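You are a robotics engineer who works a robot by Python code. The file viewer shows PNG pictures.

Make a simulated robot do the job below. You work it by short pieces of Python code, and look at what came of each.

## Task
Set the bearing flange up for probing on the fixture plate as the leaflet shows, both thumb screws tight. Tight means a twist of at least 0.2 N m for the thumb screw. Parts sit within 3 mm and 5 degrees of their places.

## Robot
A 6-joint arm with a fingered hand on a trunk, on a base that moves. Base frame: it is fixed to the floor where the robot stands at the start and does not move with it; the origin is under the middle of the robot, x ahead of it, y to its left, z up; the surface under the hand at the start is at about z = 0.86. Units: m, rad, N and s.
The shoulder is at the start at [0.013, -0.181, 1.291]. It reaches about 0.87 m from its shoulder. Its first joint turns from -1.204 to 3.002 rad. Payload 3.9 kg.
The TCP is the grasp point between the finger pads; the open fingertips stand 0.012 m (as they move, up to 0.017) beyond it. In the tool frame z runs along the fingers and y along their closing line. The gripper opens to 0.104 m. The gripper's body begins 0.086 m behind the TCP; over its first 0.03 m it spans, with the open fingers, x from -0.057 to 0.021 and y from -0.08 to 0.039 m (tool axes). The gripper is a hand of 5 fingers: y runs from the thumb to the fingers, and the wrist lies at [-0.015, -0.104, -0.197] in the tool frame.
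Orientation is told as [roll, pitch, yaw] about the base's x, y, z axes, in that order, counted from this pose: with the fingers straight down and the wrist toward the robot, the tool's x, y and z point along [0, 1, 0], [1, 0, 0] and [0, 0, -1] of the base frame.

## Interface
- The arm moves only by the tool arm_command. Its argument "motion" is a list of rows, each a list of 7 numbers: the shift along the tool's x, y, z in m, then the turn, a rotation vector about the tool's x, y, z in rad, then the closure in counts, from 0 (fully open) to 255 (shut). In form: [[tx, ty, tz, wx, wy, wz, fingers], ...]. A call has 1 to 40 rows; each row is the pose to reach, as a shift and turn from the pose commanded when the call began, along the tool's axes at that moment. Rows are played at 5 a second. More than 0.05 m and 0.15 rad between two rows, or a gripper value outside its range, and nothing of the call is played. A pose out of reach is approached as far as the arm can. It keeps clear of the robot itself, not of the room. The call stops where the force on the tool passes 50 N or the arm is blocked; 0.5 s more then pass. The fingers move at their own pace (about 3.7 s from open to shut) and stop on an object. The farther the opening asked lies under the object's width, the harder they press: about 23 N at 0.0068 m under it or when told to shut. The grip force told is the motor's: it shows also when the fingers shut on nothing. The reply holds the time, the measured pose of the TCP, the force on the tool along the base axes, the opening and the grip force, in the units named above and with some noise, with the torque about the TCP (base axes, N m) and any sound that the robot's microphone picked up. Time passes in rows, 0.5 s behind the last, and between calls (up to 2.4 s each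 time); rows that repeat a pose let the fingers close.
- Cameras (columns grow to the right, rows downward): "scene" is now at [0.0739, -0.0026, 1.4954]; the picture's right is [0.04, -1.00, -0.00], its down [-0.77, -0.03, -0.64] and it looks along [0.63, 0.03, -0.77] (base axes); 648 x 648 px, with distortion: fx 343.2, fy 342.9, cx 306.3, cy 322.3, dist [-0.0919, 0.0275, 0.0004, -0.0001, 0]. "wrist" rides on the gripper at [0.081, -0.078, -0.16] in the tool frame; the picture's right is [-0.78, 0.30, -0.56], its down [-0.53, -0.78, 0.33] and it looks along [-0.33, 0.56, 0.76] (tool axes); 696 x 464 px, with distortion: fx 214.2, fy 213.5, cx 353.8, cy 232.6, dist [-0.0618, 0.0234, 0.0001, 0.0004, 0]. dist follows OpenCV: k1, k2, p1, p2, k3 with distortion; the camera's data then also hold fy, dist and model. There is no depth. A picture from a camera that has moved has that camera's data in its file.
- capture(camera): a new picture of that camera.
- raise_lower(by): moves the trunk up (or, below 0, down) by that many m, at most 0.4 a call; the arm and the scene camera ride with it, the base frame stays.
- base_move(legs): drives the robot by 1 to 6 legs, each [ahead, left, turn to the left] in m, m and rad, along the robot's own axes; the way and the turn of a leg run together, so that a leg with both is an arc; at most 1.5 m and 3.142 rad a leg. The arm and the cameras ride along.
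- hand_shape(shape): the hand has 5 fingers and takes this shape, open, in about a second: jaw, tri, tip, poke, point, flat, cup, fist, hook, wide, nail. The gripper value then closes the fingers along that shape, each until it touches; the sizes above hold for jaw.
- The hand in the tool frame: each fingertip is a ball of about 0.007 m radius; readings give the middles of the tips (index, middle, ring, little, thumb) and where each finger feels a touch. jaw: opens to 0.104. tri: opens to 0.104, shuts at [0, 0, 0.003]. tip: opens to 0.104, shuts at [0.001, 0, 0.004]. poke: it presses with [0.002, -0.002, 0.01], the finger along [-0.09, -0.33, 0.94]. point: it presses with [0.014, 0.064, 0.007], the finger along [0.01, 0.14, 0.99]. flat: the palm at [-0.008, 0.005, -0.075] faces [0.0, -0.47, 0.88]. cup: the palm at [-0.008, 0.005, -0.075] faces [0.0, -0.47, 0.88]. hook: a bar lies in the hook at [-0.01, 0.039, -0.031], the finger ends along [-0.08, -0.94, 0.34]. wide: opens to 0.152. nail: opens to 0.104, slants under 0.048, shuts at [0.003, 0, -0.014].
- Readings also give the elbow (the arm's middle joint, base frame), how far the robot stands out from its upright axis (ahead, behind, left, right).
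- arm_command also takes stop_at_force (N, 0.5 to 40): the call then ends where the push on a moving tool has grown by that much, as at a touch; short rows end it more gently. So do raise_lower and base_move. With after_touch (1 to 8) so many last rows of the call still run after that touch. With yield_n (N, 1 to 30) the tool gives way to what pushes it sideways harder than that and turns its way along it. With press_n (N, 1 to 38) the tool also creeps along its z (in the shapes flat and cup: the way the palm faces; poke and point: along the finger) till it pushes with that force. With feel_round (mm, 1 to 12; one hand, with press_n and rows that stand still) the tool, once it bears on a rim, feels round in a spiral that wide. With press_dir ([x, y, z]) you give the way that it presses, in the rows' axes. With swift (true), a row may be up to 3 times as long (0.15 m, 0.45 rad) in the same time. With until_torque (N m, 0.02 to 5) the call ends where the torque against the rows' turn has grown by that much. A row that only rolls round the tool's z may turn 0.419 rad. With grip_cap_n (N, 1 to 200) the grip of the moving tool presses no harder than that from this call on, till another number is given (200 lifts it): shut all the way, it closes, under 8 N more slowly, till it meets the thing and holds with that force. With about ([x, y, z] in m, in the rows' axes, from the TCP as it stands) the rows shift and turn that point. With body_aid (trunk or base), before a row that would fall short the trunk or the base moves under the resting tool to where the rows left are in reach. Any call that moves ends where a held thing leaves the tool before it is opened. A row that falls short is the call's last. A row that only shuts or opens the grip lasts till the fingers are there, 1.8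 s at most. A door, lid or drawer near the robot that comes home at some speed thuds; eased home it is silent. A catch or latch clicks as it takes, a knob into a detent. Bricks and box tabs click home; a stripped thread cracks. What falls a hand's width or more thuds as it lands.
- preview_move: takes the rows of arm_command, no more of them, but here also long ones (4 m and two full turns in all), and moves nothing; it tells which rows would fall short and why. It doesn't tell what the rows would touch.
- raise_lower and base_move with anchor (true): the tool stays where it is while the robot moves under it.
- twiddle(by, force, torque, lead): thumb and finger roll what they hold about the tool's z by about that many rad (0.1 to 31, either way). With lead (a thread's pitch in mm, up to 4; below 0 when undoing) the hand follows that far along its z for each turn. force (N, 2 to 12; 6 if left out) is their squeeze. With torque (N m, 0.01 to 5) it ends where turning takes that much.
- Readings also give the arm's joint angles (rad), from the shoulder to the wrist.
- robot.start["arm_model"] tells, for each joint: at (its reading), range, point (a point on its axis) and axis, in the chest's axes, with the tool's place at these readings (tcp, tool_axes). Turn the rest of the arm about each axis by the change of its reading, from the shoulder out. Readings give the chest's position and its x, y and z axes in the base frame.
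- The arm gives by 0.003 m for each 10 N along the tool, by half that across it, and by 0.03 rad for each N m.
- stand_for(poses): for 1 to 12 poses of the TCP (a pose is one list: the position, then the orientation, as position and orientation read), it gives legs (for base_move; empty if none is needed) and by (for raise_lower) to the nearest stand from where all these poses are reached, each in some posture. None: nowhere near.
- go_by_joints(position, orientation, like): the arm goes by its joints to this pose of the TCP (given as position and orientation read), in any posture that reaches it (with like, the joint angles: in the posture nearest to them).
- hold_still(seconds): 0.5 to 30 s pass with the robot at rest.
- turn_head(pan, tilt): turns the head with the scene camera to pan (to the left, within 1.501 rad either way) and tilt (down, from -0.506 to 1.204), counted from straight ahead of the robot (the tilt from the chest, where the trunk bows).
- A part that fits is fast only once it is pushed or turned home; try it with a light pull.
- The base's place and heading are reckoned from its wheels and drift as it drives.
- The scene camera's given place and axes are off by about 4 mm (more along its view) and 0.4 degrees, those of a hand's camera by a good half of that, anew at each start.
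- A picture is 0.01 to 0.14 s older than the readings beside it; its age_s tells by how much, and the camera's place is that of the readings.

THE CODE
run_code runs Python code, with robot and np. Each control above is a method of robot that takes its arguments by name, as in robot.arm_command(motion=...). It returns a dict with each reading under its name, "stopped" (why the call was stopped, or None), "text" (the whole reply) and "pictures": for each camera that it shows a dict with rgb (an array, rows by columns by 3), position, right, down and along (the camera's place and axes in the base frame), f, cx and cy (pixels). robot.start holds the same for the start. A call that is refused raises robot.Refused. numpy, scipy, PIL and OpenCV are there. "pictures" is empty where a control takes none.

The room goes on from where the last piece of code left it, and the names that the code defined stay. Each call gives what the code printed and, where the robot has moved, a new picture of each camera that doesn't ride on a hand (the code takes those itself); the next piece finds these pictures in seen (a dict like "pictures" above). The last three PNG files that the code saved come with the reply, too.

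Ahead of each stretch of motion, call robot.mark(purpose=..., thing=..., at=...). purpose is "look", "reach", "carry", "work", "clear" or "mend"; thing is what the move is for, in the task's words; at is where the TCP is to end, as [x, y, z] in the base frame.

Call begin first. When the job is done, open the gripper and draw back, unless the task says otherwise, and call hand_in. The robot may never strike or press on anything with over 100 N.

Request:
begin()

```text
The code runs in /workdir/runs/start0.
time: 0.0
position: [0.4486, -0.3906, 1.0661]
orientation: [0.002, 0.0, 0.001]
wrist_force: [0.3, 0.1, 0.9]
moment: [-0.03, 0.02, 0.0]
grip_width: 0.1038
grip_force: 0.0
shape: jaw
fingertips: [[0.0064, 0.0575, 0.003], [-0.0107, 0.0593, 0.004], [-0.0283, 0.0589, 0.0004], [-0.0428, 0.0568, -0.0187], [0.0007, -0.0598, 0.0021]]
joint angles: [0.133, 1.117, 0.0, 2.166, 0.915, -1.368, 0.539]
elbow: [0.06, -0.4795, 1.1496]
trunk travel left (down, up): [-0.394, 0.063]
robot x, y, heading: [-0.0025, 0.0011, -0.002]
stands out: [0.525, 0.284, 0.284, 0.562]
chest position: [-0.0254, -0.0044, 1.2917]
chest axes: [[0.9999, 0.0, -0.0121], [0.0, 1.0, 0.0037], [0.0121, -0.0037, 0.9999]]
head pan, tilt: [0.038, 0.871]
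at 0 s; pictures: scene
```

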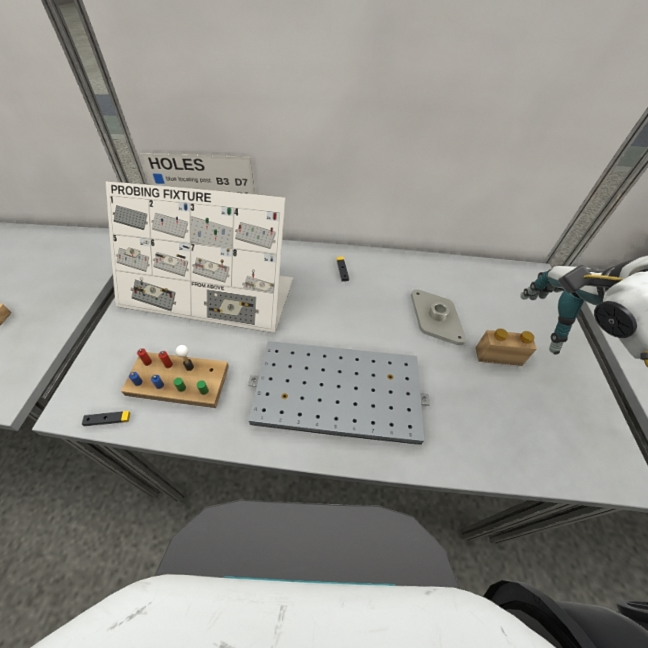

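```python
import numpy as np, cv2
from PIL import Image
print(robot.start.keys())
print(robot.start['text'])
print(robot.start['arm_model'])
s=robot.capture(camera='scene'); p=s['pictures']['scene']
print({k:v for k,v in p.items() if k!='rgb'})
im=p['rgb']
def crop(im,x0,y0,x1,y1,sc,name):
    c=im[y0:y1,x0:x1]
    c=cv2.resize(c,None,fx=sc,fy=sc,interpolation=cv2.INTER_CUBIC)
    Image.fromarray(np.clip(c,0,255).astype(np.uint8)).save(name)
crop(im,95,140,305,340,5,'a.png')
crop(im,70,230,560,460,3,'b.png')
w=robot.capture(camera='wrist')['pictures']['wrist']
print({k:v for k,v in w.items() if k!='rgb'})
Image.fromarray(w['rgb']).save('w.png')
```

```text
dict_keys(['stopped', 'text', 'time', 'position', 'orientation', 'wrist_force', 'moment', 'grip_width', 'grip_force', 'shape', 'fingertips', 'joint angles', 'elbow', 'trunk travel left (down, up)', 'robot x, y, heading', 'stands out', 'chest position', 'chest axes', 'head pan, tilt', 'pictures', 'arm_model'])
time: 0.0
position: [0.4486, -0.3906, 1.0661]
orientation: [0.002, 0.0, 0.001]
wrist_force: [0.3, 0.1, 0.9]
moment: [-0.03, 0.02, 0.0]
grip_width: 0.1038
grip_force: 0.0
shape: jaw
fingertips: [[0.0064, 0.0575, 0.003], [-0.0107, 0.0593, 0.004], [-0.0283, 0.0589, 0.0004], [-0.0428, 0.0568, -0.0187], [0.0007, -0.0598, 0.0021]]
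joint angles: [0.133, 1.117, 0.0, 2.166, 0.915, -1.368, 0.539]
elbow: [0.06, -0.4795, 1.1496]
trunk travel left (down, up): [-0.394, 0.063]
robot x, y, heading: [-0.0025, 0.0011, -0.002]
stands out: [0.525, 0.284, 0.284, 0.562]
chest position: [-0.0254, -0.0044, 1.2917]
chest axes: [[0.9999, 0.0, -0.0121], [0.0, 1.0, 0.0037], [0.0121, -0.0037, 0.9999]]
head pan, tilt: [0.038, 0.871]
{'at': [0.13299, 1.11614, 0.0, 2.1656, 0.91525, -1.36834, 0.53896], 'range': [[-1.15192, 2.96706], [-0.40143, 2.56563], [0.0, 0.0], [0.03491, 2.51327], [-2.86234, 2.86234], [-2.00713, 2.00713], [-3.00197, 3.00197]], 'point': [[0.0396, -0.1068, 0.0015], [0.0396, -0.1765, 0.0017], [0.0454, -0.2658, -0.0411], [0.0885, -0.4743, -0.1372], [0.1829, -0.4476, -0.1115], [0.3704, -0.3965, -0.0192], [0.4041, -0.3968, -0.0627]], 'axis': [[0.0, -1.0, 0.0037], [-0.9911, -0.0005, -0.1329], [0.0, 0.0, 0.0], [-0.1195, -0.4358, 0.8921], [0.7882, 0.5048, 0.3521], [0.4058, -0.8564, 0.3194], [0.6118, -0.0051, -0.791]], 'slides': [False, False, False, False, False, False, False], 'tcp': [0.4773, -0.3827, -0.2153], 'tool_axes': [[0.0002, 1.0, -0.0063], [0.9999, -0.0001, 0.0126], [0.0126, -0.0063, -0.9999]]}
{'position': array([ 0.0739, -0.0026,  1.4954]), 'right': array([ 0.039 , -0.9992, -0.0042]), 'down': array([-0.7719, -0.0274, -0.6352]), 'along': array([ 0.6346,  0.028 , -0.7723]), 'f': 343.2, 'cx': 306.3, 'cy': 322.3, 'fy': 342.9, 'dist': array([-0.0919,  0.0275,  0.0004, -0.0001,  0.    ]), 'model': 'radial', 'age_s': 0.046}
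{'position': array([ 0.3702, -0.3108,  1.2252]), 'right': array([ 0.298 , -0.7765,  0.5552]), 'down': array([-0.7767, -0.5354, -0.332 ]), 'along': array([ 0.555 , -0.3322, -0.7626]), 'f': 214.2, 'cx': 353.8, 'cy': 232.6, 'fy': 213.5, 'dist': array([-0.0618,  0.0234,  0.0001,  0.0004,  0.    ]), 'model': 'radial', 'age_s': 0.03}
at 0 s; pictures: a.png, b.png, w.png
```

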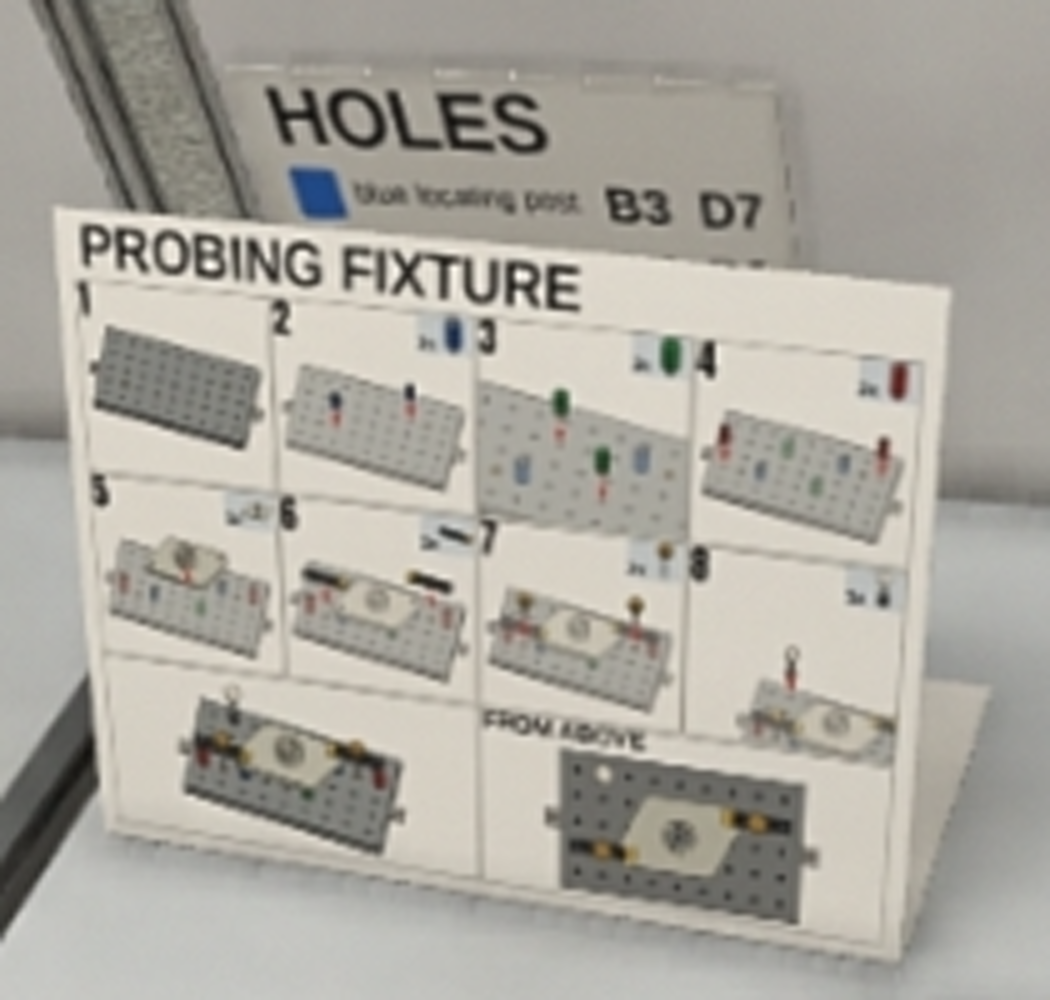

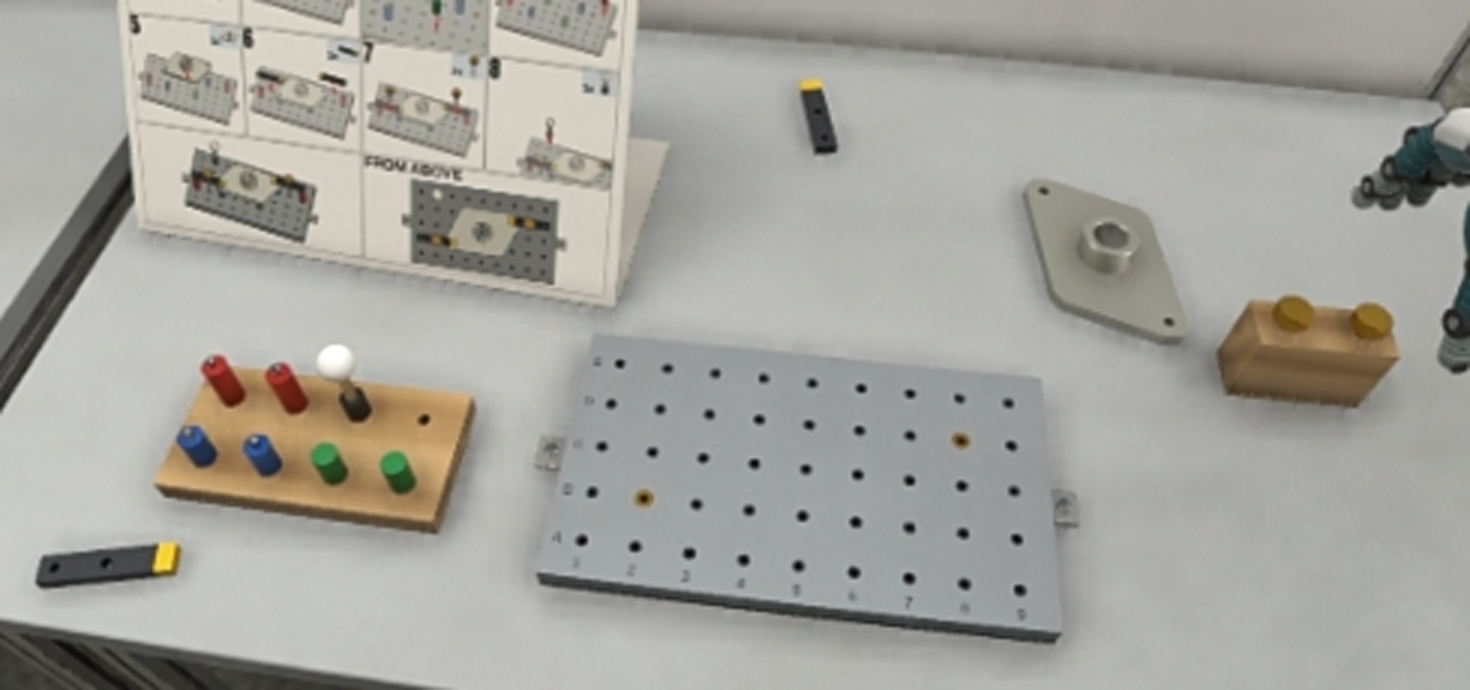

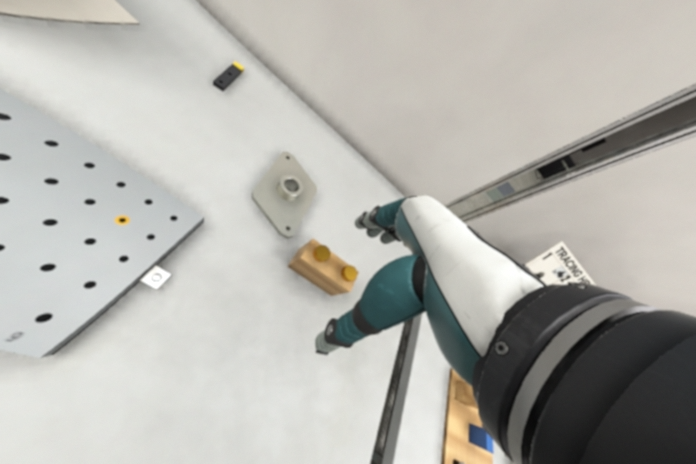

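```python
from scipy.spatial.transform import Rotation as Rot
from scipy.optimize import least_squares
def cap(cam,n=1):
    ims=[];
    for i in range(n):
        p=robot.capture(camera=cam)['pictures'][cam]; ims.append(p['rgb'].astype(np.float32))
    p=dict(p); p['rgb']=np.mean(ims,0); return p
def K(p): return np.array([[p['f'],0,p['cx']],[0,p['fy'],p['cy']],[0,0,1.]])
def RC(p):
    M=np.array([p['right'],p['down'],p['along']]).T
    u,s,vt=np.linalg.svd(M); return u@vt
def ray(p,uv):
    uv=np.array(uv,float).reshape(-1,1,2)
    n=cv2.undistortPointsIter(uv,K(p),np.array(p['dist']),None,None,(3,100,1e-10)).reshape(-1,2)
    d=np.c_[n,np.ones(len(n))]@RC(p).T
    return d/np.linalg.norm(d,axis=1)[:,None]
def onz(p,uv,z):
    d=ray(p,uv); o=np.array(p['position'])
    r=o+d*((z-o[2])/d[:,2])[:,None]
    return r[0] if len(r)==1 else r
def proj(p,X):
    X=np.array(X,float).reshape(-1,3); c=(X-p['position'])@RC(p)
    uv,_=cv2.projectPoints(c,np.zeros(3),np.zeros(3),K(p),np.array(p['dist']))
    return uv.reshape(-1,2)
def crop(im,x0,y0,x1,y1,sc,name,grid=0,pts=None):
    c=np.clip(im[y0:y1,x0:x1],0,255).astype(np.float32)
    c=np.clip(cv2.resize(c,None,fx=sc,fy=sc,interpolation=cv2.INTER_CUBIC),0,255).astype(np.uint8).copy()
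    if grid:
        for x in range((x0//grid+1)*grid,x1,grid):
            X=int((x-x0+.5)*sc); cv2.line(c,(X,0),(X,8),(255,0,0),1); cv2.putText(c,str(x),(X-12,20),0,0.4,(255,0,0),1)
        for y in range((y0//grid+1)*grid,y1,grid):
            Y=int((y-y0+.5)*sc); cv2.line(c,(0,Y),(8,Y),(255,0,0),1); cv2.putText(c,str(y),(10,Y+4),0,0.4,(255,0,0),1)
    if pts is not None:
        for u,v in pts:
            cv2.circle(c,(int(round((u-x0+.5)*sc-.5)),int(round((v-y0+.5)*sc-.5))),1,(255,0,255),-1)
    Image.fromarray(c).save(name); return c
S0=cap('scene',16); W0=cap('wrist',8)
crop(S0['rgb'],100,145,295,335,6,'a.png')
crop(S0['rgb'],70,330,250,440,8,'b.png',10)
crop(S0['rgb'],400,275,550,375,8,'c.png',10)
for uv in [(248,425),(423,442),(116,306),(275,331),(293,278),(300,241),(540,262),(122,395),(215,407)]:
    print(uv,onz(S0,uv,0.86).round(3))
print(robot.capture(camera='scene')['text'])
```

```text
(248, 425) [0.334 0.123 0.86 ]
(423, 442) [ 0.311 -0.211  0.86 ]
(116, 306) [0.633 0.512 0.86 ]
(275, 331) [0.567 0.093 0.86 ]
(293, 278) [0.749 0.062 0.86 ]
(300, 241) [0.911 0.052 0.86 ]
(540, 262) [ 0.85  -0.656  0.86 ]
(122, 395) [0.385 0.399 0.86 ]
(215, 407) [0.369 0.196 0.86 ]
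taken
at 0 s; pictures: a.png, b.png, c.png
```

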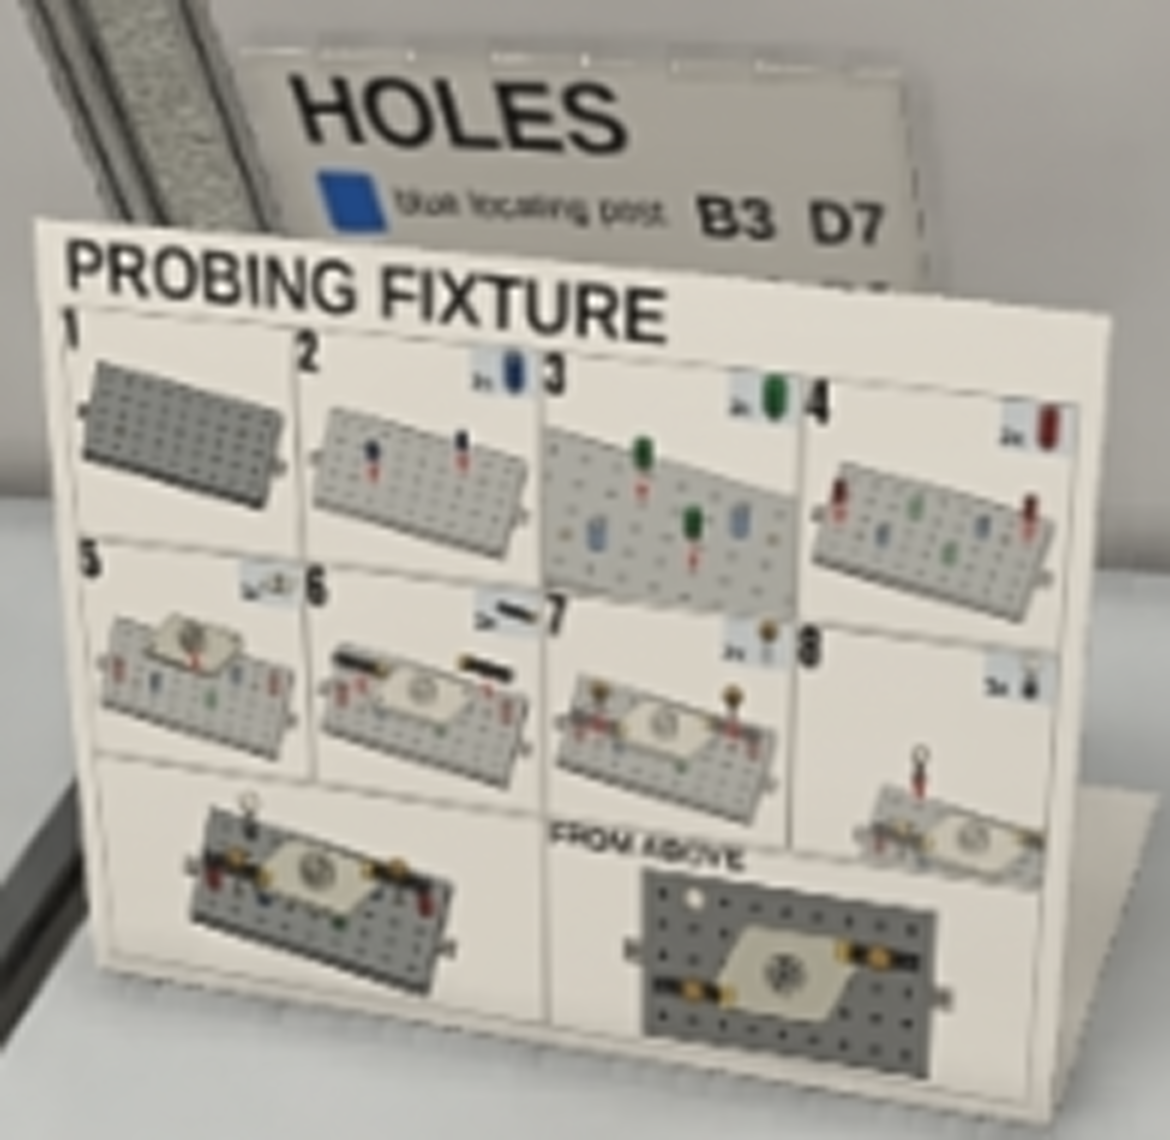

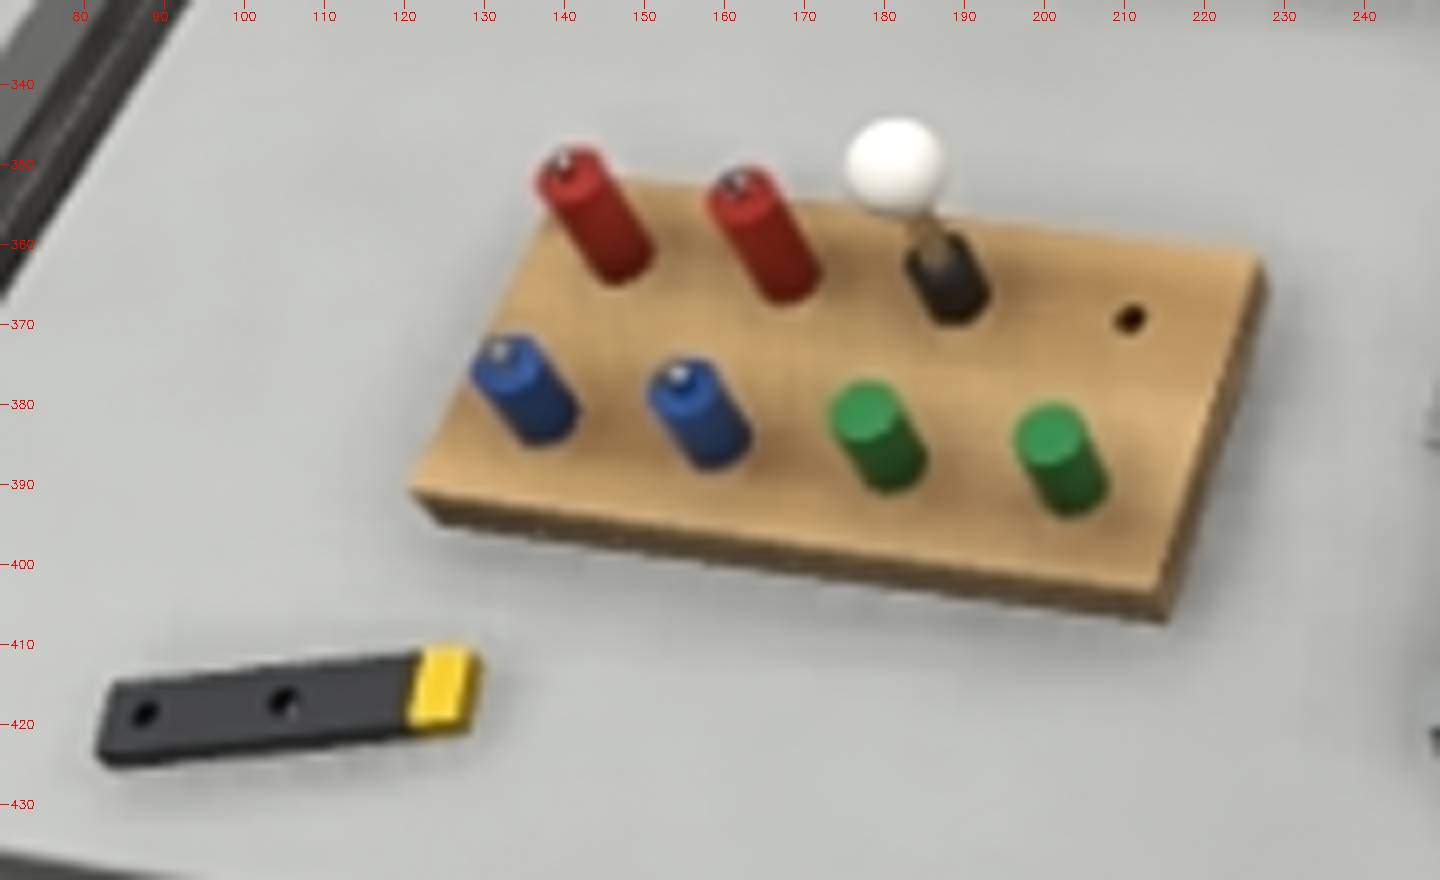

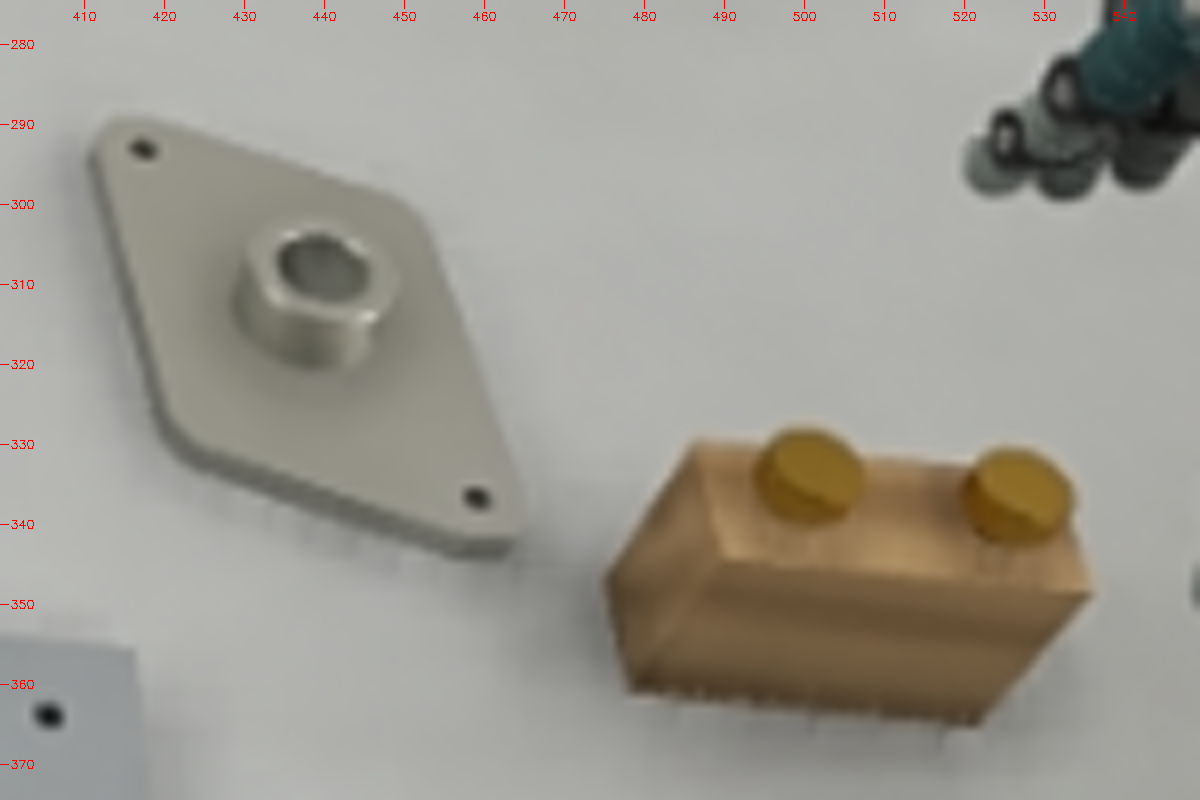

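```python
def blob(im,u,v,r=4,dark=True):
    g=im.mean(2) if im.ndim==3 else im
    for it in range(3):
        x0,y0=int(round(u))-r,int(round(v))-r
        P=g[y0:y0+2*r+1,x0:x0+2*r+1].astype(float)
        if not dark: P=-P
        bg=np.median(np.r_[P[0],P[-1],P[:,0],P[:,-1]])
        w=np.clip(bg-P-0.3*(bg-P.min()),0,None)
        yy,xx=np.mgrid[y0:y0+2*r+1,x0:x0+2*r+1]
        u,v=(w*xx).sum()/w.sum(),(w*yy).sum()/w.sum()
    return np.array([u,v])
src=np.float32([[0,0],[8,0],[0,4],[8,4]])
dst=np.float32([[70+582/3,230+540/3],[70+1020/3,230+590/3],[70+620/3,230+363/3],[70+1008/3,230+403/3]])
H=cv2.getPerspectiveTransform(src,dst)
G=np.array([[c,r] for r in range(5) for c in range(9)],float)
uv0=cv2.perspectiveTransform(G[None].astype(np.float32),H)[0]
uvS=np.array([blob(S0['rgb'][...,0],*q) for q in uv0])
def gridpts(x,G):
    cx,cy,z,th,pit=x
    ec=np.array([np.sin(th),-np.cos(th)]); er=np.array([np.cos(th),np.sin(th)])
    P=np.array([cx,cy])+pit*((G[:,0:1]-4)*ec+(G[:,1:2]-2)*er)
    return np.c_[P,np.full(len(P),z)]
for z in [0.87,0.875,0.88]:
    r=least_squares(lambda x:(proj(S0,gridpts([x[0],x[1],z,x[2],x[3]],G))-uvS).ravel(),[.4,-.04,0,.035])
    print(z,r.x,np.sqrt(np.mean(r.fun**2)))
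Wh={(8,4):(174,218),(7,4):(148,202),(6,4):(121,184),(5,4):(90,165),(4,4):(51,143),(8,3):(151,237),(7,3):(122,220),(6,3):(90,201),(5,3):(51,181),(8,2):(123,259),(7,2):(90,241),(6,2):(50,222),(8,1):(90,285),(7,1):(48,267),(8,0):(43,318)}
GW=np.array(list(Wh.keys()),float); uvW=np.array([blob(W0['rgb'][...,0],*q,r=10) for q in Wh.values()])
r=least_squares(lambda x:np.r_[(proj(S0,gridpts(x,G))-uvS).ravel(),(proj(W0,gridpts(x,GW))-uvW).ravel()],[.4,-.04,.875,0,.035])
print(r.x,np.sqrt(np.mean(r.fun**2)))
print(r.fun[90:].reshape(-1,2).round(1))
for z in [0.87,0.875,0.88]:
    r=least_squares(lambda x:(proj(W0,gridpts([x[0],x[1],z,x[2],x[3]],GW))-uvW).ravel(),[.4,-.04,0,.035])
    print(z,r.x,np.sqrt(np.mean(r.fun**2)))
crop(W0['rgb'],200,50,420,370,4,'a.png',10)
crop(S0['rgb'],235,330,440,450,7,'b.png',10,uvS)
```

```text
0.87 [ 0.42078306 -0.05190002 -0.08727023  0.03545588] 0.09397246047324537
0.875 [ 0.41800977 -0.05150587 -0.08727023  0.03517242] 0.09397246047324666
0.88 [ 0.41523648 -0.05111172 -0.08727023  0.03488895] 0.09397246047324363
[ 0.41539274 -0.05247502  0.87570758 -0.09676469  0.0353734 ] 1.140431638422293
[[ 0.3 -1.3]
 [ 0.5 -1.4]
 [ 0.8 -1.7]
 [ 1.3 -1.8]
 [ 2.  -2.1]
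 [-0.1 -1.5]
 [ 0.1 -1.9]
 [ 0.6 -2.1]
 [ 1.1 -2.4]
 [-0.5 -1.9]
 [-0.3 -2.2]
 [ 0.3 -2.6]
 [-1.1 -2.2]
 [-0.6 -2.7]
 [-1.9 -2.7]]
0.87 [ 0.4129045  -0.05020477 -0.08556036  0.03588909] 0.04816422770380661
0.875 [ 0.41230336 -0.05387306 -0.08556036  0.03538389] 0.04816422770381005
0.88 [ 0.41170223 -0.05754135 -0.08556036  0.0348787 ] 0.048164227703799245
at 0 s; pictures: a.png, b.png
```

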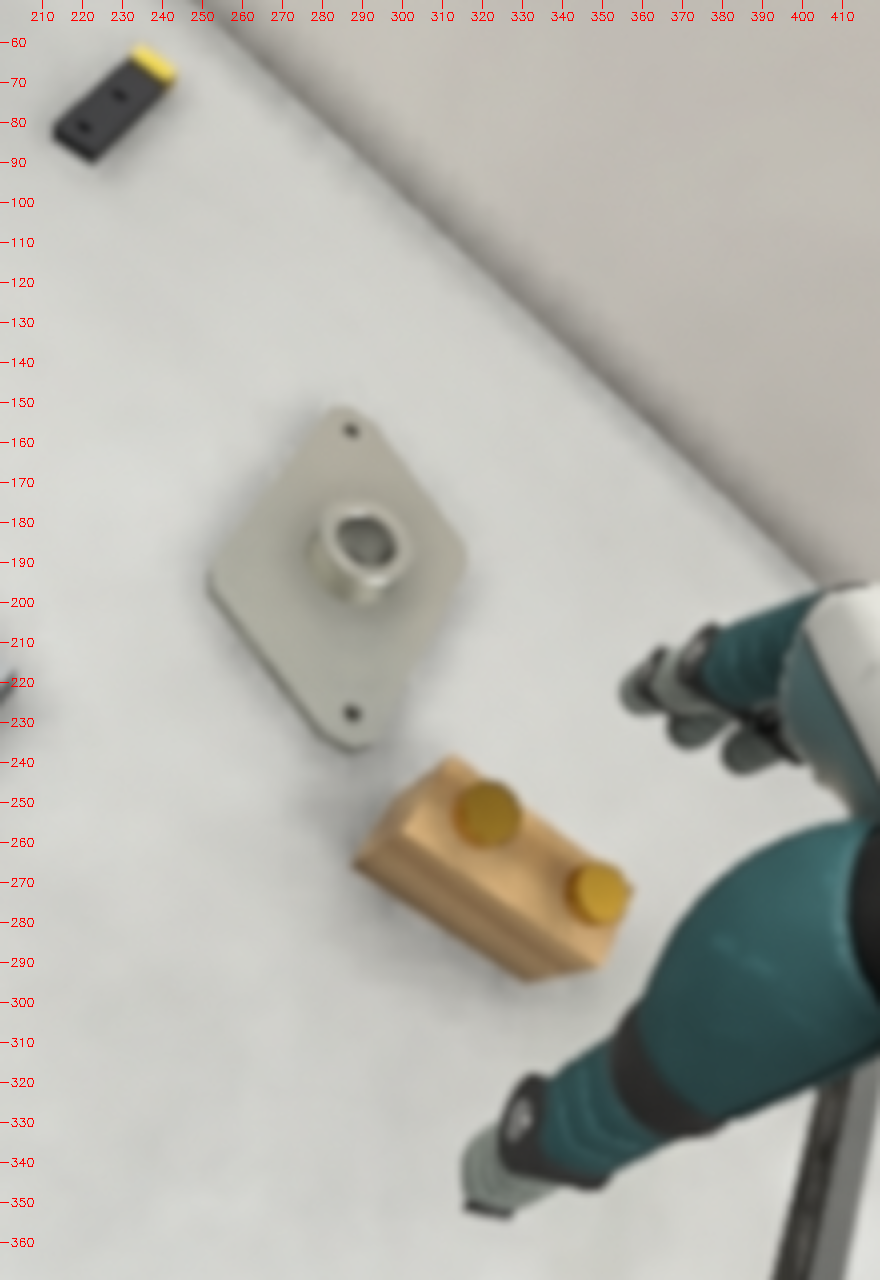

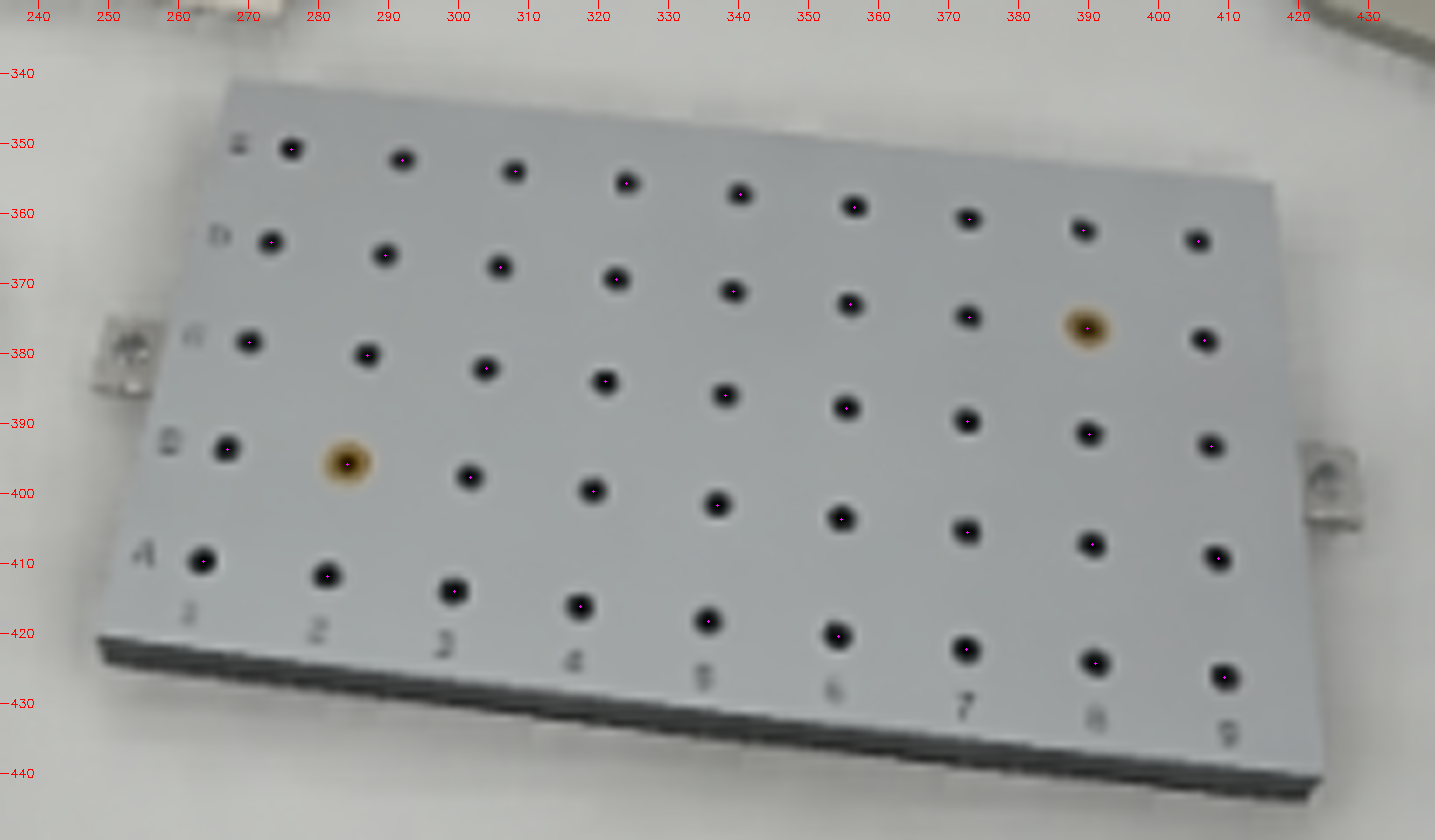

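```python
np.set_printoptions(precision=4,suppress=True,linewidth=160)
for i in range(4):
    c=robot.capture(camera='wrist'); print(c.keys(), c['pictures']['wrist']['position'],c['pictures']['wrist']['along'])
R0=np.array([[0,1,0],[1,0,0],[0,0,-1.]]).T
def Rof(o): return Rot.from_euler('xyz',o).as_matrix()@R0
def oof(R): return Rot.from_matrix(R@R0.T).as_euler('xyz')
def pnp(p,X,uv):
    def mk(x):
        q=dict(p); R=Rot.from_rotvec(x[3:]).as_matrix()@RC(p)
        q['position']=p['position']+x[:3]; q['right'],q['down'],q['along']=R.T; return q
    r=least_squares(lambda x:(proj(mk(x),X)-uv).ravel(),np.zeros(6))
    return mk(r.x),r.x,np.sqrt(np.mean(r.fun**2))
PL=np.array([0.4135,-0.0545,0.8785,-0.086,0.035])
S0c,x,e=pnp(S0,gridpts(PL,G),uvS); print(x,e)
W0c,x,e=pnp(W0,gridpts(PL,GW),uvW); print(x,e)
def tri(obs):
    A=np.zeros((3,3));b=np.zeros(3)
    for p,uv in obs:
        d=ray(p,uv)[0]; M=np.eye(3)-np.outer(d,d); A+=M; b+=M@p['position']
    X=np.linalg.solve(A,b)
    return X,[ (proj(p,X)[0]-uv).round(1) for p,uv in obs]
f1=tri([(S0c,blob(S0['rgb'],417.5,293,3)),(W0c,blob(W0['rgb'],287,157,4))]);f2=tri([(S0c,blob(S0['rgb'],459,336.5,3)),(W0c,blob(W0['rgb'],287.5,228,4))])
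print('flange holes',f1,f2,np.linalg.norm(f1[0]-f2[0]),0.035*np.hypot(4,2))
print('boss',tri([(S0c,(440,308)),(W0c,(291,184.7))]))
print('screw',tri([(S0c,(501.2,333)),(W0c,(322,252.5))]),tri([(S0c,(527.3,335.3)),(W0c,(350.2,272.8))]))
print('clamp',tri([(S0c,blob(S0['rgb'],342.5,267,2)),(W0c,(229.5,73.2))]))
print('block corner',tri([(S0c,(478.3,360.7)),(W0c,(287.5,265))]),tri([(S0c,(489.7,344)),(W0c,(300,257.3))]))
print('rack hole',onz(S0c,blob(S0['rgb'],210.7,369.3,3),0.878))
print('rack corners',onz(S0c,[(120.5,390.5),(214,403.5),(227,361.3)],0.878))
print('tops',onz(S0c,[(132.7,375.3),(154.7,378),(177.5,380.7),(200.8,383.7)],0.905))
print('clampL',onz(S0c,[(87.7,418.6),(104.7,417)],0.87))
for nm,P in dict(blue=[0.40,0.36,0.9,0,0,0.7],blue0=[0.40,0.36,0.9,0,0,0.0],red=[.45,.36,.9,0,0,.7],clampL=[0.325,0.41,0.865,0,0,0.1],clampF=[0.78,-0.055,0.865,0,0,1.57],clampF2=[0.78,-0.055,0.865,0,0,-1.57],fl=[.6,-.28,.89,0,0,0]).items():
    print(nm,robot.stand_for(poses=[P])['text'])
crop(S0['rgb'],320,245,365,290,16,'a.png',5)
```

```text
dict_keys(['stopped', 'text', 'taken', 'pictures']) [ 0.3702 -0.3108  1.2252] [ 0.555  -0.3322 -0.7626]
dict_keys(['stopped', 'text', 'taken', 'pictures']) [ 0.3702 -0.3108  1.2252] [ 0.555  -0.3322 -0.7626]
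dict_keys(['stopped', 'text', 'taken', 'pictures']) [ 0.3702 -0.3108  1.2252] [ 0.555  -0.3322 -0.7626]
dict_keys(['stopped', 'text', 'taken', 'pictures']) [ 0.3702 -0.3108  1.2252] [ 0.555  -0.3322 -0.7626]
[-0.0024  0.0025  0.     -0.0081  0.0004 -0.0019] 0.05969612910827658
[ 0.0022  0.0016 -0.0006  0.0017  0.0017 -0.0003] 0.04434969321499824
flange holes (array([ 0.6904, -0.2641,  0.8721]), [array([0. , 0.2]), array([ 0.1, -0.2])]) (array([ 0.5534, -0.3386,  0.8728]), [array([0., 0.]), array([ 0. , -0.1])]) 0.15591713384303776 0.1565247584249853
boss (array([ 0.6216, -0.3014,  0.8941]), [array([0. , 0.2]), array([ 0.1, -0.3])])
screw (array([ 0.5124, -0.3943,  0.9432]), [array([-0., -0.]), array([0., 0.])]) (array([ 0.5073, -0.4495,  0.9443]), [array([0.1, 0.1]), array([-0. , -0.1])])
clamp (array([ 0.7871, -0.0743,  0.8681]), [array([-0. ,  0.1]), array([ 0.1, -0.1])])
block corner (array([ 0.4973, -0.3725,  0.861 ]), [array([-0.3, -0.3]), array([0.1, 0.6])]) (array([ 0.4954, -0.3715,  0.9261]), [array([0.1, 0.1]), array([-0. , -0.1])])
rack hole [0.4419 0.2122 0.878 ]
rack corners [[0.3824 0.3896 0.878 ]
 [0.3645 0.1899 0.878 ]
 [0.4636 0.1817 0.878 ]]
tops [[0.404  0.3599 0.905 ]
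 [0.4003 0.3124 0.905 ]
 [0.3966 0.2643 0.905 ]
 [0.3923 0.2161 0.905 ]]
clampL [[0.3214 0.439  0.87  ]
 [0.3269 0.4054 0.87  ]]
blue legs: [[-0.075, 0.375, 0.0]]
by: 0.0
blue0 legs: [[0.0, 0.0, 1.047]]
by: 0.0
red legs: [[0.0, 0.375, 0.0]]
by: 0.0
clampL legs: [[-0.075, 0.075, 0.0], [0.0, 0.0, 1.047]]
by: 0.0
clampF legs: [[0.15, 0.0, 0.0], [0.0, 0.0, 0.262]]
by: -0.2
clampF2 legs: [[0.15, 0.15, 0.0], [0.0, 0.0, 0.524]]
by: -0.2
fl legs: []
by: -0.1
at 0 s; pictures: scene, a.png
```

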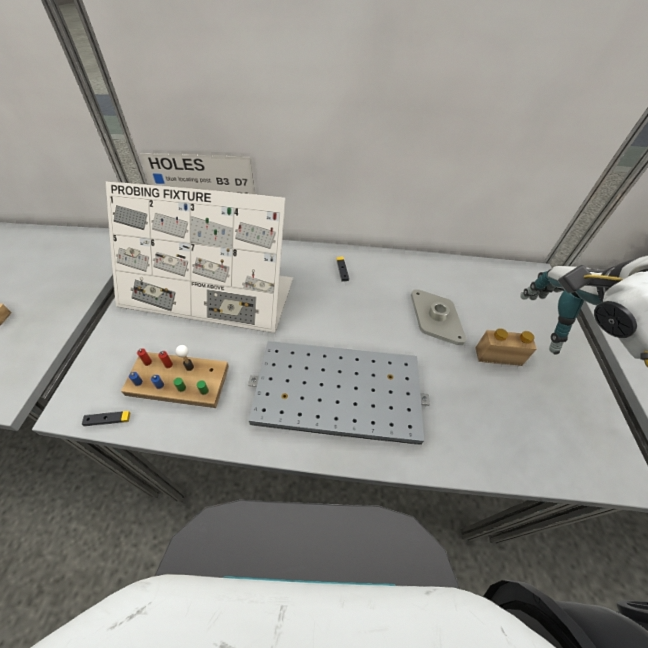

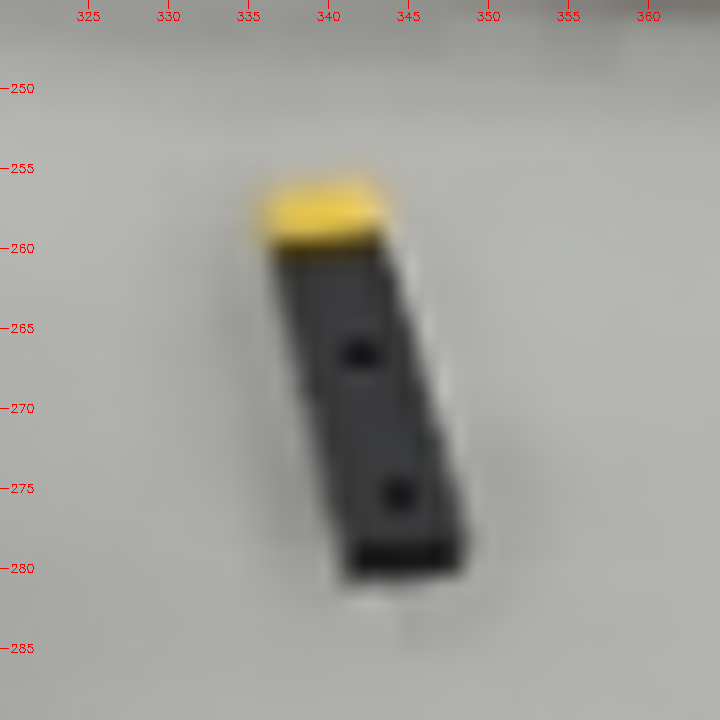

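```python
AM=robot.start['arm_model']
q0=np.array(AM['at']); RNG=np.array(AM['range']); PT=np.array(AM['point']); AX=np.array(AM['axis'])
JI=[0,1,3,4,5,6]
def rv(a,t):
    a=a/np.linalg.norm(a); Kx=np.array([[0,-a[2],a[1]],[a[2],0,-a[0]],[-a[1],a[0],0]])
    return np.eye(3)+np.sin(t)*Kx+(1-np.cos(t))*Kx@Kx
def fk(q,all=False):
    R=np.eye(3);t=np.zeros(3);pts=[]
    for j in JI:
        pts.append(R@PT[j]+t)
        Rj=rv(AX[j],q[j]-q0[j]); t=t+R@(PT[j]-Rj@PT[j]); R=R@Rj
    p=R@np.array(AM['tcp'])+t; Rt=R@np.array(AM['tool_axes']).T
    return (p,Rt,pts) if all else (p,Rt)
def ik(p,R,cp,cR,qi=None):
    pc=cR.T@(np.array(p)-cp); Rc=cR.T@R
    qi=q0 if qi is None else np.array(qi)
    def f(x):
        q=np.zeros(7);q[JI]=x; a,b=fk(q)
        return np.r_[a-pc,0.3*Rot.from_matrix(b@Rc.T).as_rotvec()]
    r=least_squares(f,np.clip(qi[JI],RNG[JI,0]+1e-3,RNG[JI,1]-1e-3),bounds=(RNG[JI,0],RNG[JI,1]))
    q=np.zeros(7);q[JI]=r.x
    return q,np.linalg.norm(r.fun)
cp0=np.array(robot.start['chest position']); cR0=np.array(robot.start['chest axes']).T
print(cp0+cR0@fk(q0)[0], oof(cR0@fk(q0)[1]))
last=robot.start
def rel(p,R,p0=None,Rb=None):
    p0=np.array(last['position']) if p0 is None else p0; Rb=Rof(last['orientation']) if Rb is None else Rb
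    return list(Rb.T@(np.array(p)-p0))+list(Rot.from_matrix(Rb.T@R).as_rotvec())
for P in [[0.40,0.36,0.9,0,0,0.7],[0.40,0.2,0.9,0,0,0.7],[0.40,0.1,0.9,0,0,0.7],[0.40,0.0,0.9,0,0,0.7],[0.40,-0.2,0.9,0,0,0.7],[0.40,-0.45,0.9,0,0,0.7],[0.40,-0.55,0.9,0,0,0.7],[0.40,-0.55,0.9,0,0,0.],[0.40,0.1,0.9,0,0,0.],[0.40,0.0,0.9,0,0,0.]]:
    print(P,robot.preview_move(motion=[rel(P[:3],Rof(P[3:]))+[0]])['text'])
    print('   ',ik(P[:3],Rof(P[3:]),cp0,cR0))
```

```text
[ 0.4492 -0.3863  1.0692] [-0.0026 -0.0005 -0.0001]
[0.4, 0.36, 0.9, 0, 0, 0.7] would fall short: row 1 (row 1: the arm would meet the robot's body; short by 0.561 m and 0.524 rad; no clear posture reaches the last pose from here; it does with the base 0.0 m ahead and 0.45 to the left; with body_aid the robot looks for a place from which the rows are in reach)
fingertips at the last pose, as now bent (base frame): [[0.442, 0.403, 0.896], [0.454, 0.391, 0.895], [0.465, 0.378, 0.899], [0.473, 0.365, 0.919], [0.356, 0.323, 0.898]]
    (array([ 1.0053, -0.4014,  0.    ,  0.0349,  1.1051, -0.71  , -1.279 ]), np.float64(0.27174143053953564))
[0.4, 0.2, 0.9, 0, 0, 0.7] would fall short: row 1 (row 1: the arm would meet the robot's body; short by 0.397 m and 0.454 rad; no clear posture reaches the last pose from here; it does with the base 0.0 m ahead and 0.3 to the left; with body_aid the robot looks for a place from which the rows are in reach)
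fingertips at the last pose, as now bent (base frame): [[0.442, 0.243, 0.897], [0.454, 0.231, 0.896], [0.464, 0.218, 0.9], [0.473, 0.205, 0.919], [0.356, 0.163, 0.898]]
    (array([ 0.3226, -0.4014,  0.    ,  1.4973,  0.3817, -1.4418, -0.6868]), np.float64(0.19561505291442002))
[0.4, 0.1, 0.9, 0, 0, 0.7] would fall short: row 1 (row 1: the arm would meet the robot's body; short by 0.293 m and 0.401 rad; no clear posture reaches the last pose from here; it does with the base 0.0 m ahead and 0.2 to the left; with body_aid the robot looks for a place from which the rows are in reach)
fingertips at the last pose, as now bent (base frame): [[0.442, 0.143, 0.897], [0.453, 0.131, 0.896], [0.464, 0.118, 0.9], [0.472, 0.105, 0.919], [0.356, 0.063, 0.898]]
    (array([ 0.1863, -0.4014,  0.    ,  1.8041,  0.2613, -1.5714, -0.695 ]), np.float64(0.1287972532840952))
[0.4, 0.0, 0.9, 0, 0, 0.7] would fall short: row 1 (row 1: the arm would meet the robot's body; short by 0.181 m and 0.297 rad; no clear posture reaches the last pose from here; it does with the base 0.071 m ahead and 0.071 to the left; it does with the tool turned by [0.017, 0.262, 0.0] rad about the base axes; with body_aid the robot looks for a place from which the rows are in reach)
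fingertips at the last pose, as now bent (base frame): [[0.442, 0.043, 0.897], [0.453, 0.031, 0.896], [0.464, 0.018, 0.9], [0.472, 0.005, 0.919], [0.356, -0.037, 0.898]]
    (array([ 0.1056, -0.4014,  0.    ,  2.0011,  0.1385, -1.6468, -0.7284]), np.float64(0.05836080979138588))
[0.4, -0.2, 0.9, 0, 0, 0.7] every row is in reach
fingertips at the last pose, as now bent (base frame): [[0.441, -0.157, 0.898], [0.453, -0.169, 0.897], [0.464, -0.182, 0.901], [0.472, -0.195, 0.92], [0.356, -0.237, 0.899]]
    (array([ 0.011 ,  0.2279,  0.    ,  2.1747,  0.5922, -1.5833, -0.4471]), np.float64(1.6766199564460957e-15))
[0.4, -0.45, 0.9, 0, 0, 0.7] would fall short: row 1 (row 1: the arm can't take that pose from this posture; short by 0.156 m and 0.593 rad; another posture of the arm reaches the last pose; with body_aid the robot looks for a place from which the rows are in reach)
fingertips at the last pose, as now bent (base frame): [[0.441, -0.407, 0.898], [0.453, -0.419, 0.897], [0.464, -0.432, 0.901], [0.472, -0.445, 0.92], [0.355, -0.487, 0.899]]
    (array([-0.1527,  1.1871,  0.    ,  1.724 ,  1.5738, -0.9371, -0.7109]), np.float64(7.197048436871339e-09))
[0.4, -0.55, 0.9, 0, 0, 0.7] would fall short: row 1 (row 1: the arm can't take that pose from this posture; short by 0.214 m and 0.628 rad; another posture of the arm reaches the last pose; with body_aid the robot looks for a place from which the rows are in reach)
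fingertips at the last pose, as now bent (base frame): [[0.441, -0.507, 0.898], [0.453, -0.519, 0.897], [0.463, -0.532, 0.901], [0.472, -0.545, 0.92], [0.355, -0.587, 0.899]]
    (array([ 0.0983,  1.1238,  0.    ,  1.3013,  1.6711, -1.1826, -1.0626]), np.float64(2.1561903738963414e-11))
[0.4, -0.55, 0.9, 0, 0, 0.0] would fall short: row 1 (row 1: the arm can't take that pose from this posture; short by 0.209 m and 0.0 rad; another posture of the arm reaches the last pose; with body_aid the robot looks for a place from which the rows are in reach)
fingertips at the last pose, as now bent (base frame): [[0.458, -0.543, 0.898], [0.459, -0.56, 0.897], [0.459, -0.577, 0.901], [0.457, -0.592, 0.92], [0.341, -0.549, 0.899]]
    (array([-0.4911,  1.4207,  0.    ,  1.6786,  1.1967, -0.4504,  0.2471]), np.float64(1.3183823965086686e-12))
[0.4, 0.1, 0.9, 0, 0, 0.0] would fall short: row 1 (row 1: the arm would meet the robot's body; short by 0.326 m and 0.0 rad; no clear posture reaches the last pose from here; it does with the base 0.0 m ahead and 0.3 to the left; with body_aid the robot looks for a place from which the rows are in reach)
fingertips at the last pose, as now bent (base frame): [[0.459, 0.107, 0.897], [0.46, 0.09, 0.896], [0.46, 0.073, 0.9], [0.458, 0.058, 0.919], [0.342, 0.101, 0.898]]
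    (array([ 0.1556, -0.4014,  0.    ,  1.7912, -0.0159, -1.4065, -0.1189]), np.float64(0.18688820634433578))
[0.4, 0.0, 0.9, 0, 0, 0.0] would fall short: row 1 (row 1: the arm would meet the robot's body; short by 0.226 m and 0.0 rad; no clear posture reaches the last pose from here; it does with the base 0.0 m ahead and 0.2 to the left; with body_aid the robot looks for a place from which the rows are in reach)
fingertips at the last pose, as now bent (base frame): [[0.459, 0.007, 0.897], [0.46, -0.01, 0.896], [0.46, -0.027, 0.9], [0.458, -0.042, 0.919], [0.342, 0.001, 0.898]]
    (array([ 0.0668, -0.4014,  0.    ,  1.9761, -0.1328, -1.4453, -0.1603]), np.float64(0.11486713776138993))
at 0 s; pictures: scene
```

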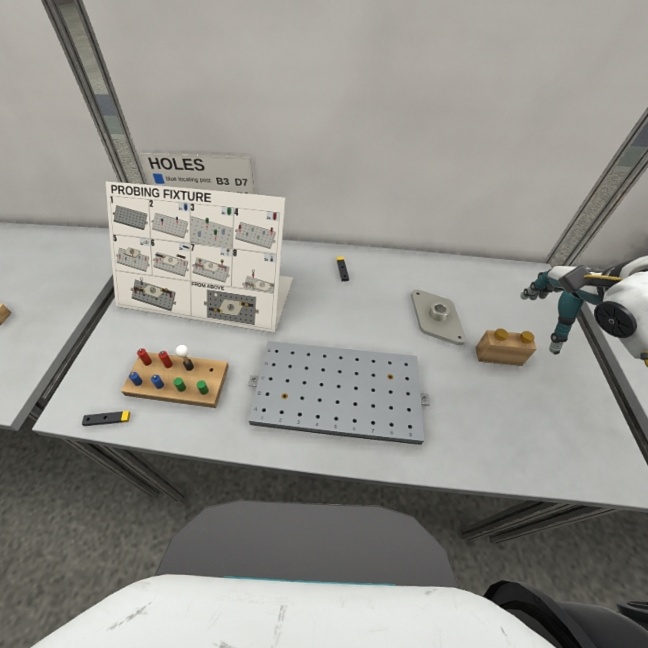

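```python
import time
t=time.time()
def pv(P):
    tx=robot.preview_move(motion=[rel(P[:3],Rof(P[3:]))+[0]])['text']
    if tx.startswith('every'): return '#'
    if "robot's body" in tx: return 'b'
    if 'another posture' in tx: return 'p'
    return '.'
ys=np.arange(0.2,-0.81,-0.1)
for z in [0.9,1.05]:
  for yaw in [0,0.7]:
    print('z',z,'yaw',yaw,' y from .2 to -.8')
    for x in [0.6,0.5,0.4,0.3]:
        print(x,''.join(pv([x,y,z,0,0,yaw]) for y in ys),' ',''.join('#' if ik([x,y,z],Rof([0,0,yaw]),cp0,cR0)[1]<1e-3 else '.' for y in ys))
print(time.time()-t)
```

```text
z 0.9 yaw 0  y from .2 to -.8
0.6 bbbb####...   ...#####...
0.5 bbbb#####..   ....#####..
0.4 bbbbb##ppp.   ....######.
0.3 bbbbbp...p.   ....##...#.
z 0.9 yaw 0.7  y from .2 to -.8
0.6 bbb####....   ..#####....
0.5 bbbb####...   ...#####...
0.4 bbbb##ppp..   ...######..
0.3 bbbbp...p..   ....#...#..
z 1.05 yaw 0  y from .2 to -.8
0.6 bbbb####...   ...#####...
0.5 bbbb#####..   ....#####..
0.4 ....p#...p.   .....#...#.
0.3 ...........   ...........
z 1.05 yaw 0.7  y from .2 to -.8
0.6 bbb####....   ..#####....
0.5 bbbb#####..   ...#####...
0.4 ...p##..p..   ....##..#..
0.3 ....p....p.   .........#.
34.51169514656067
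at 0 s; pictures: scene
```

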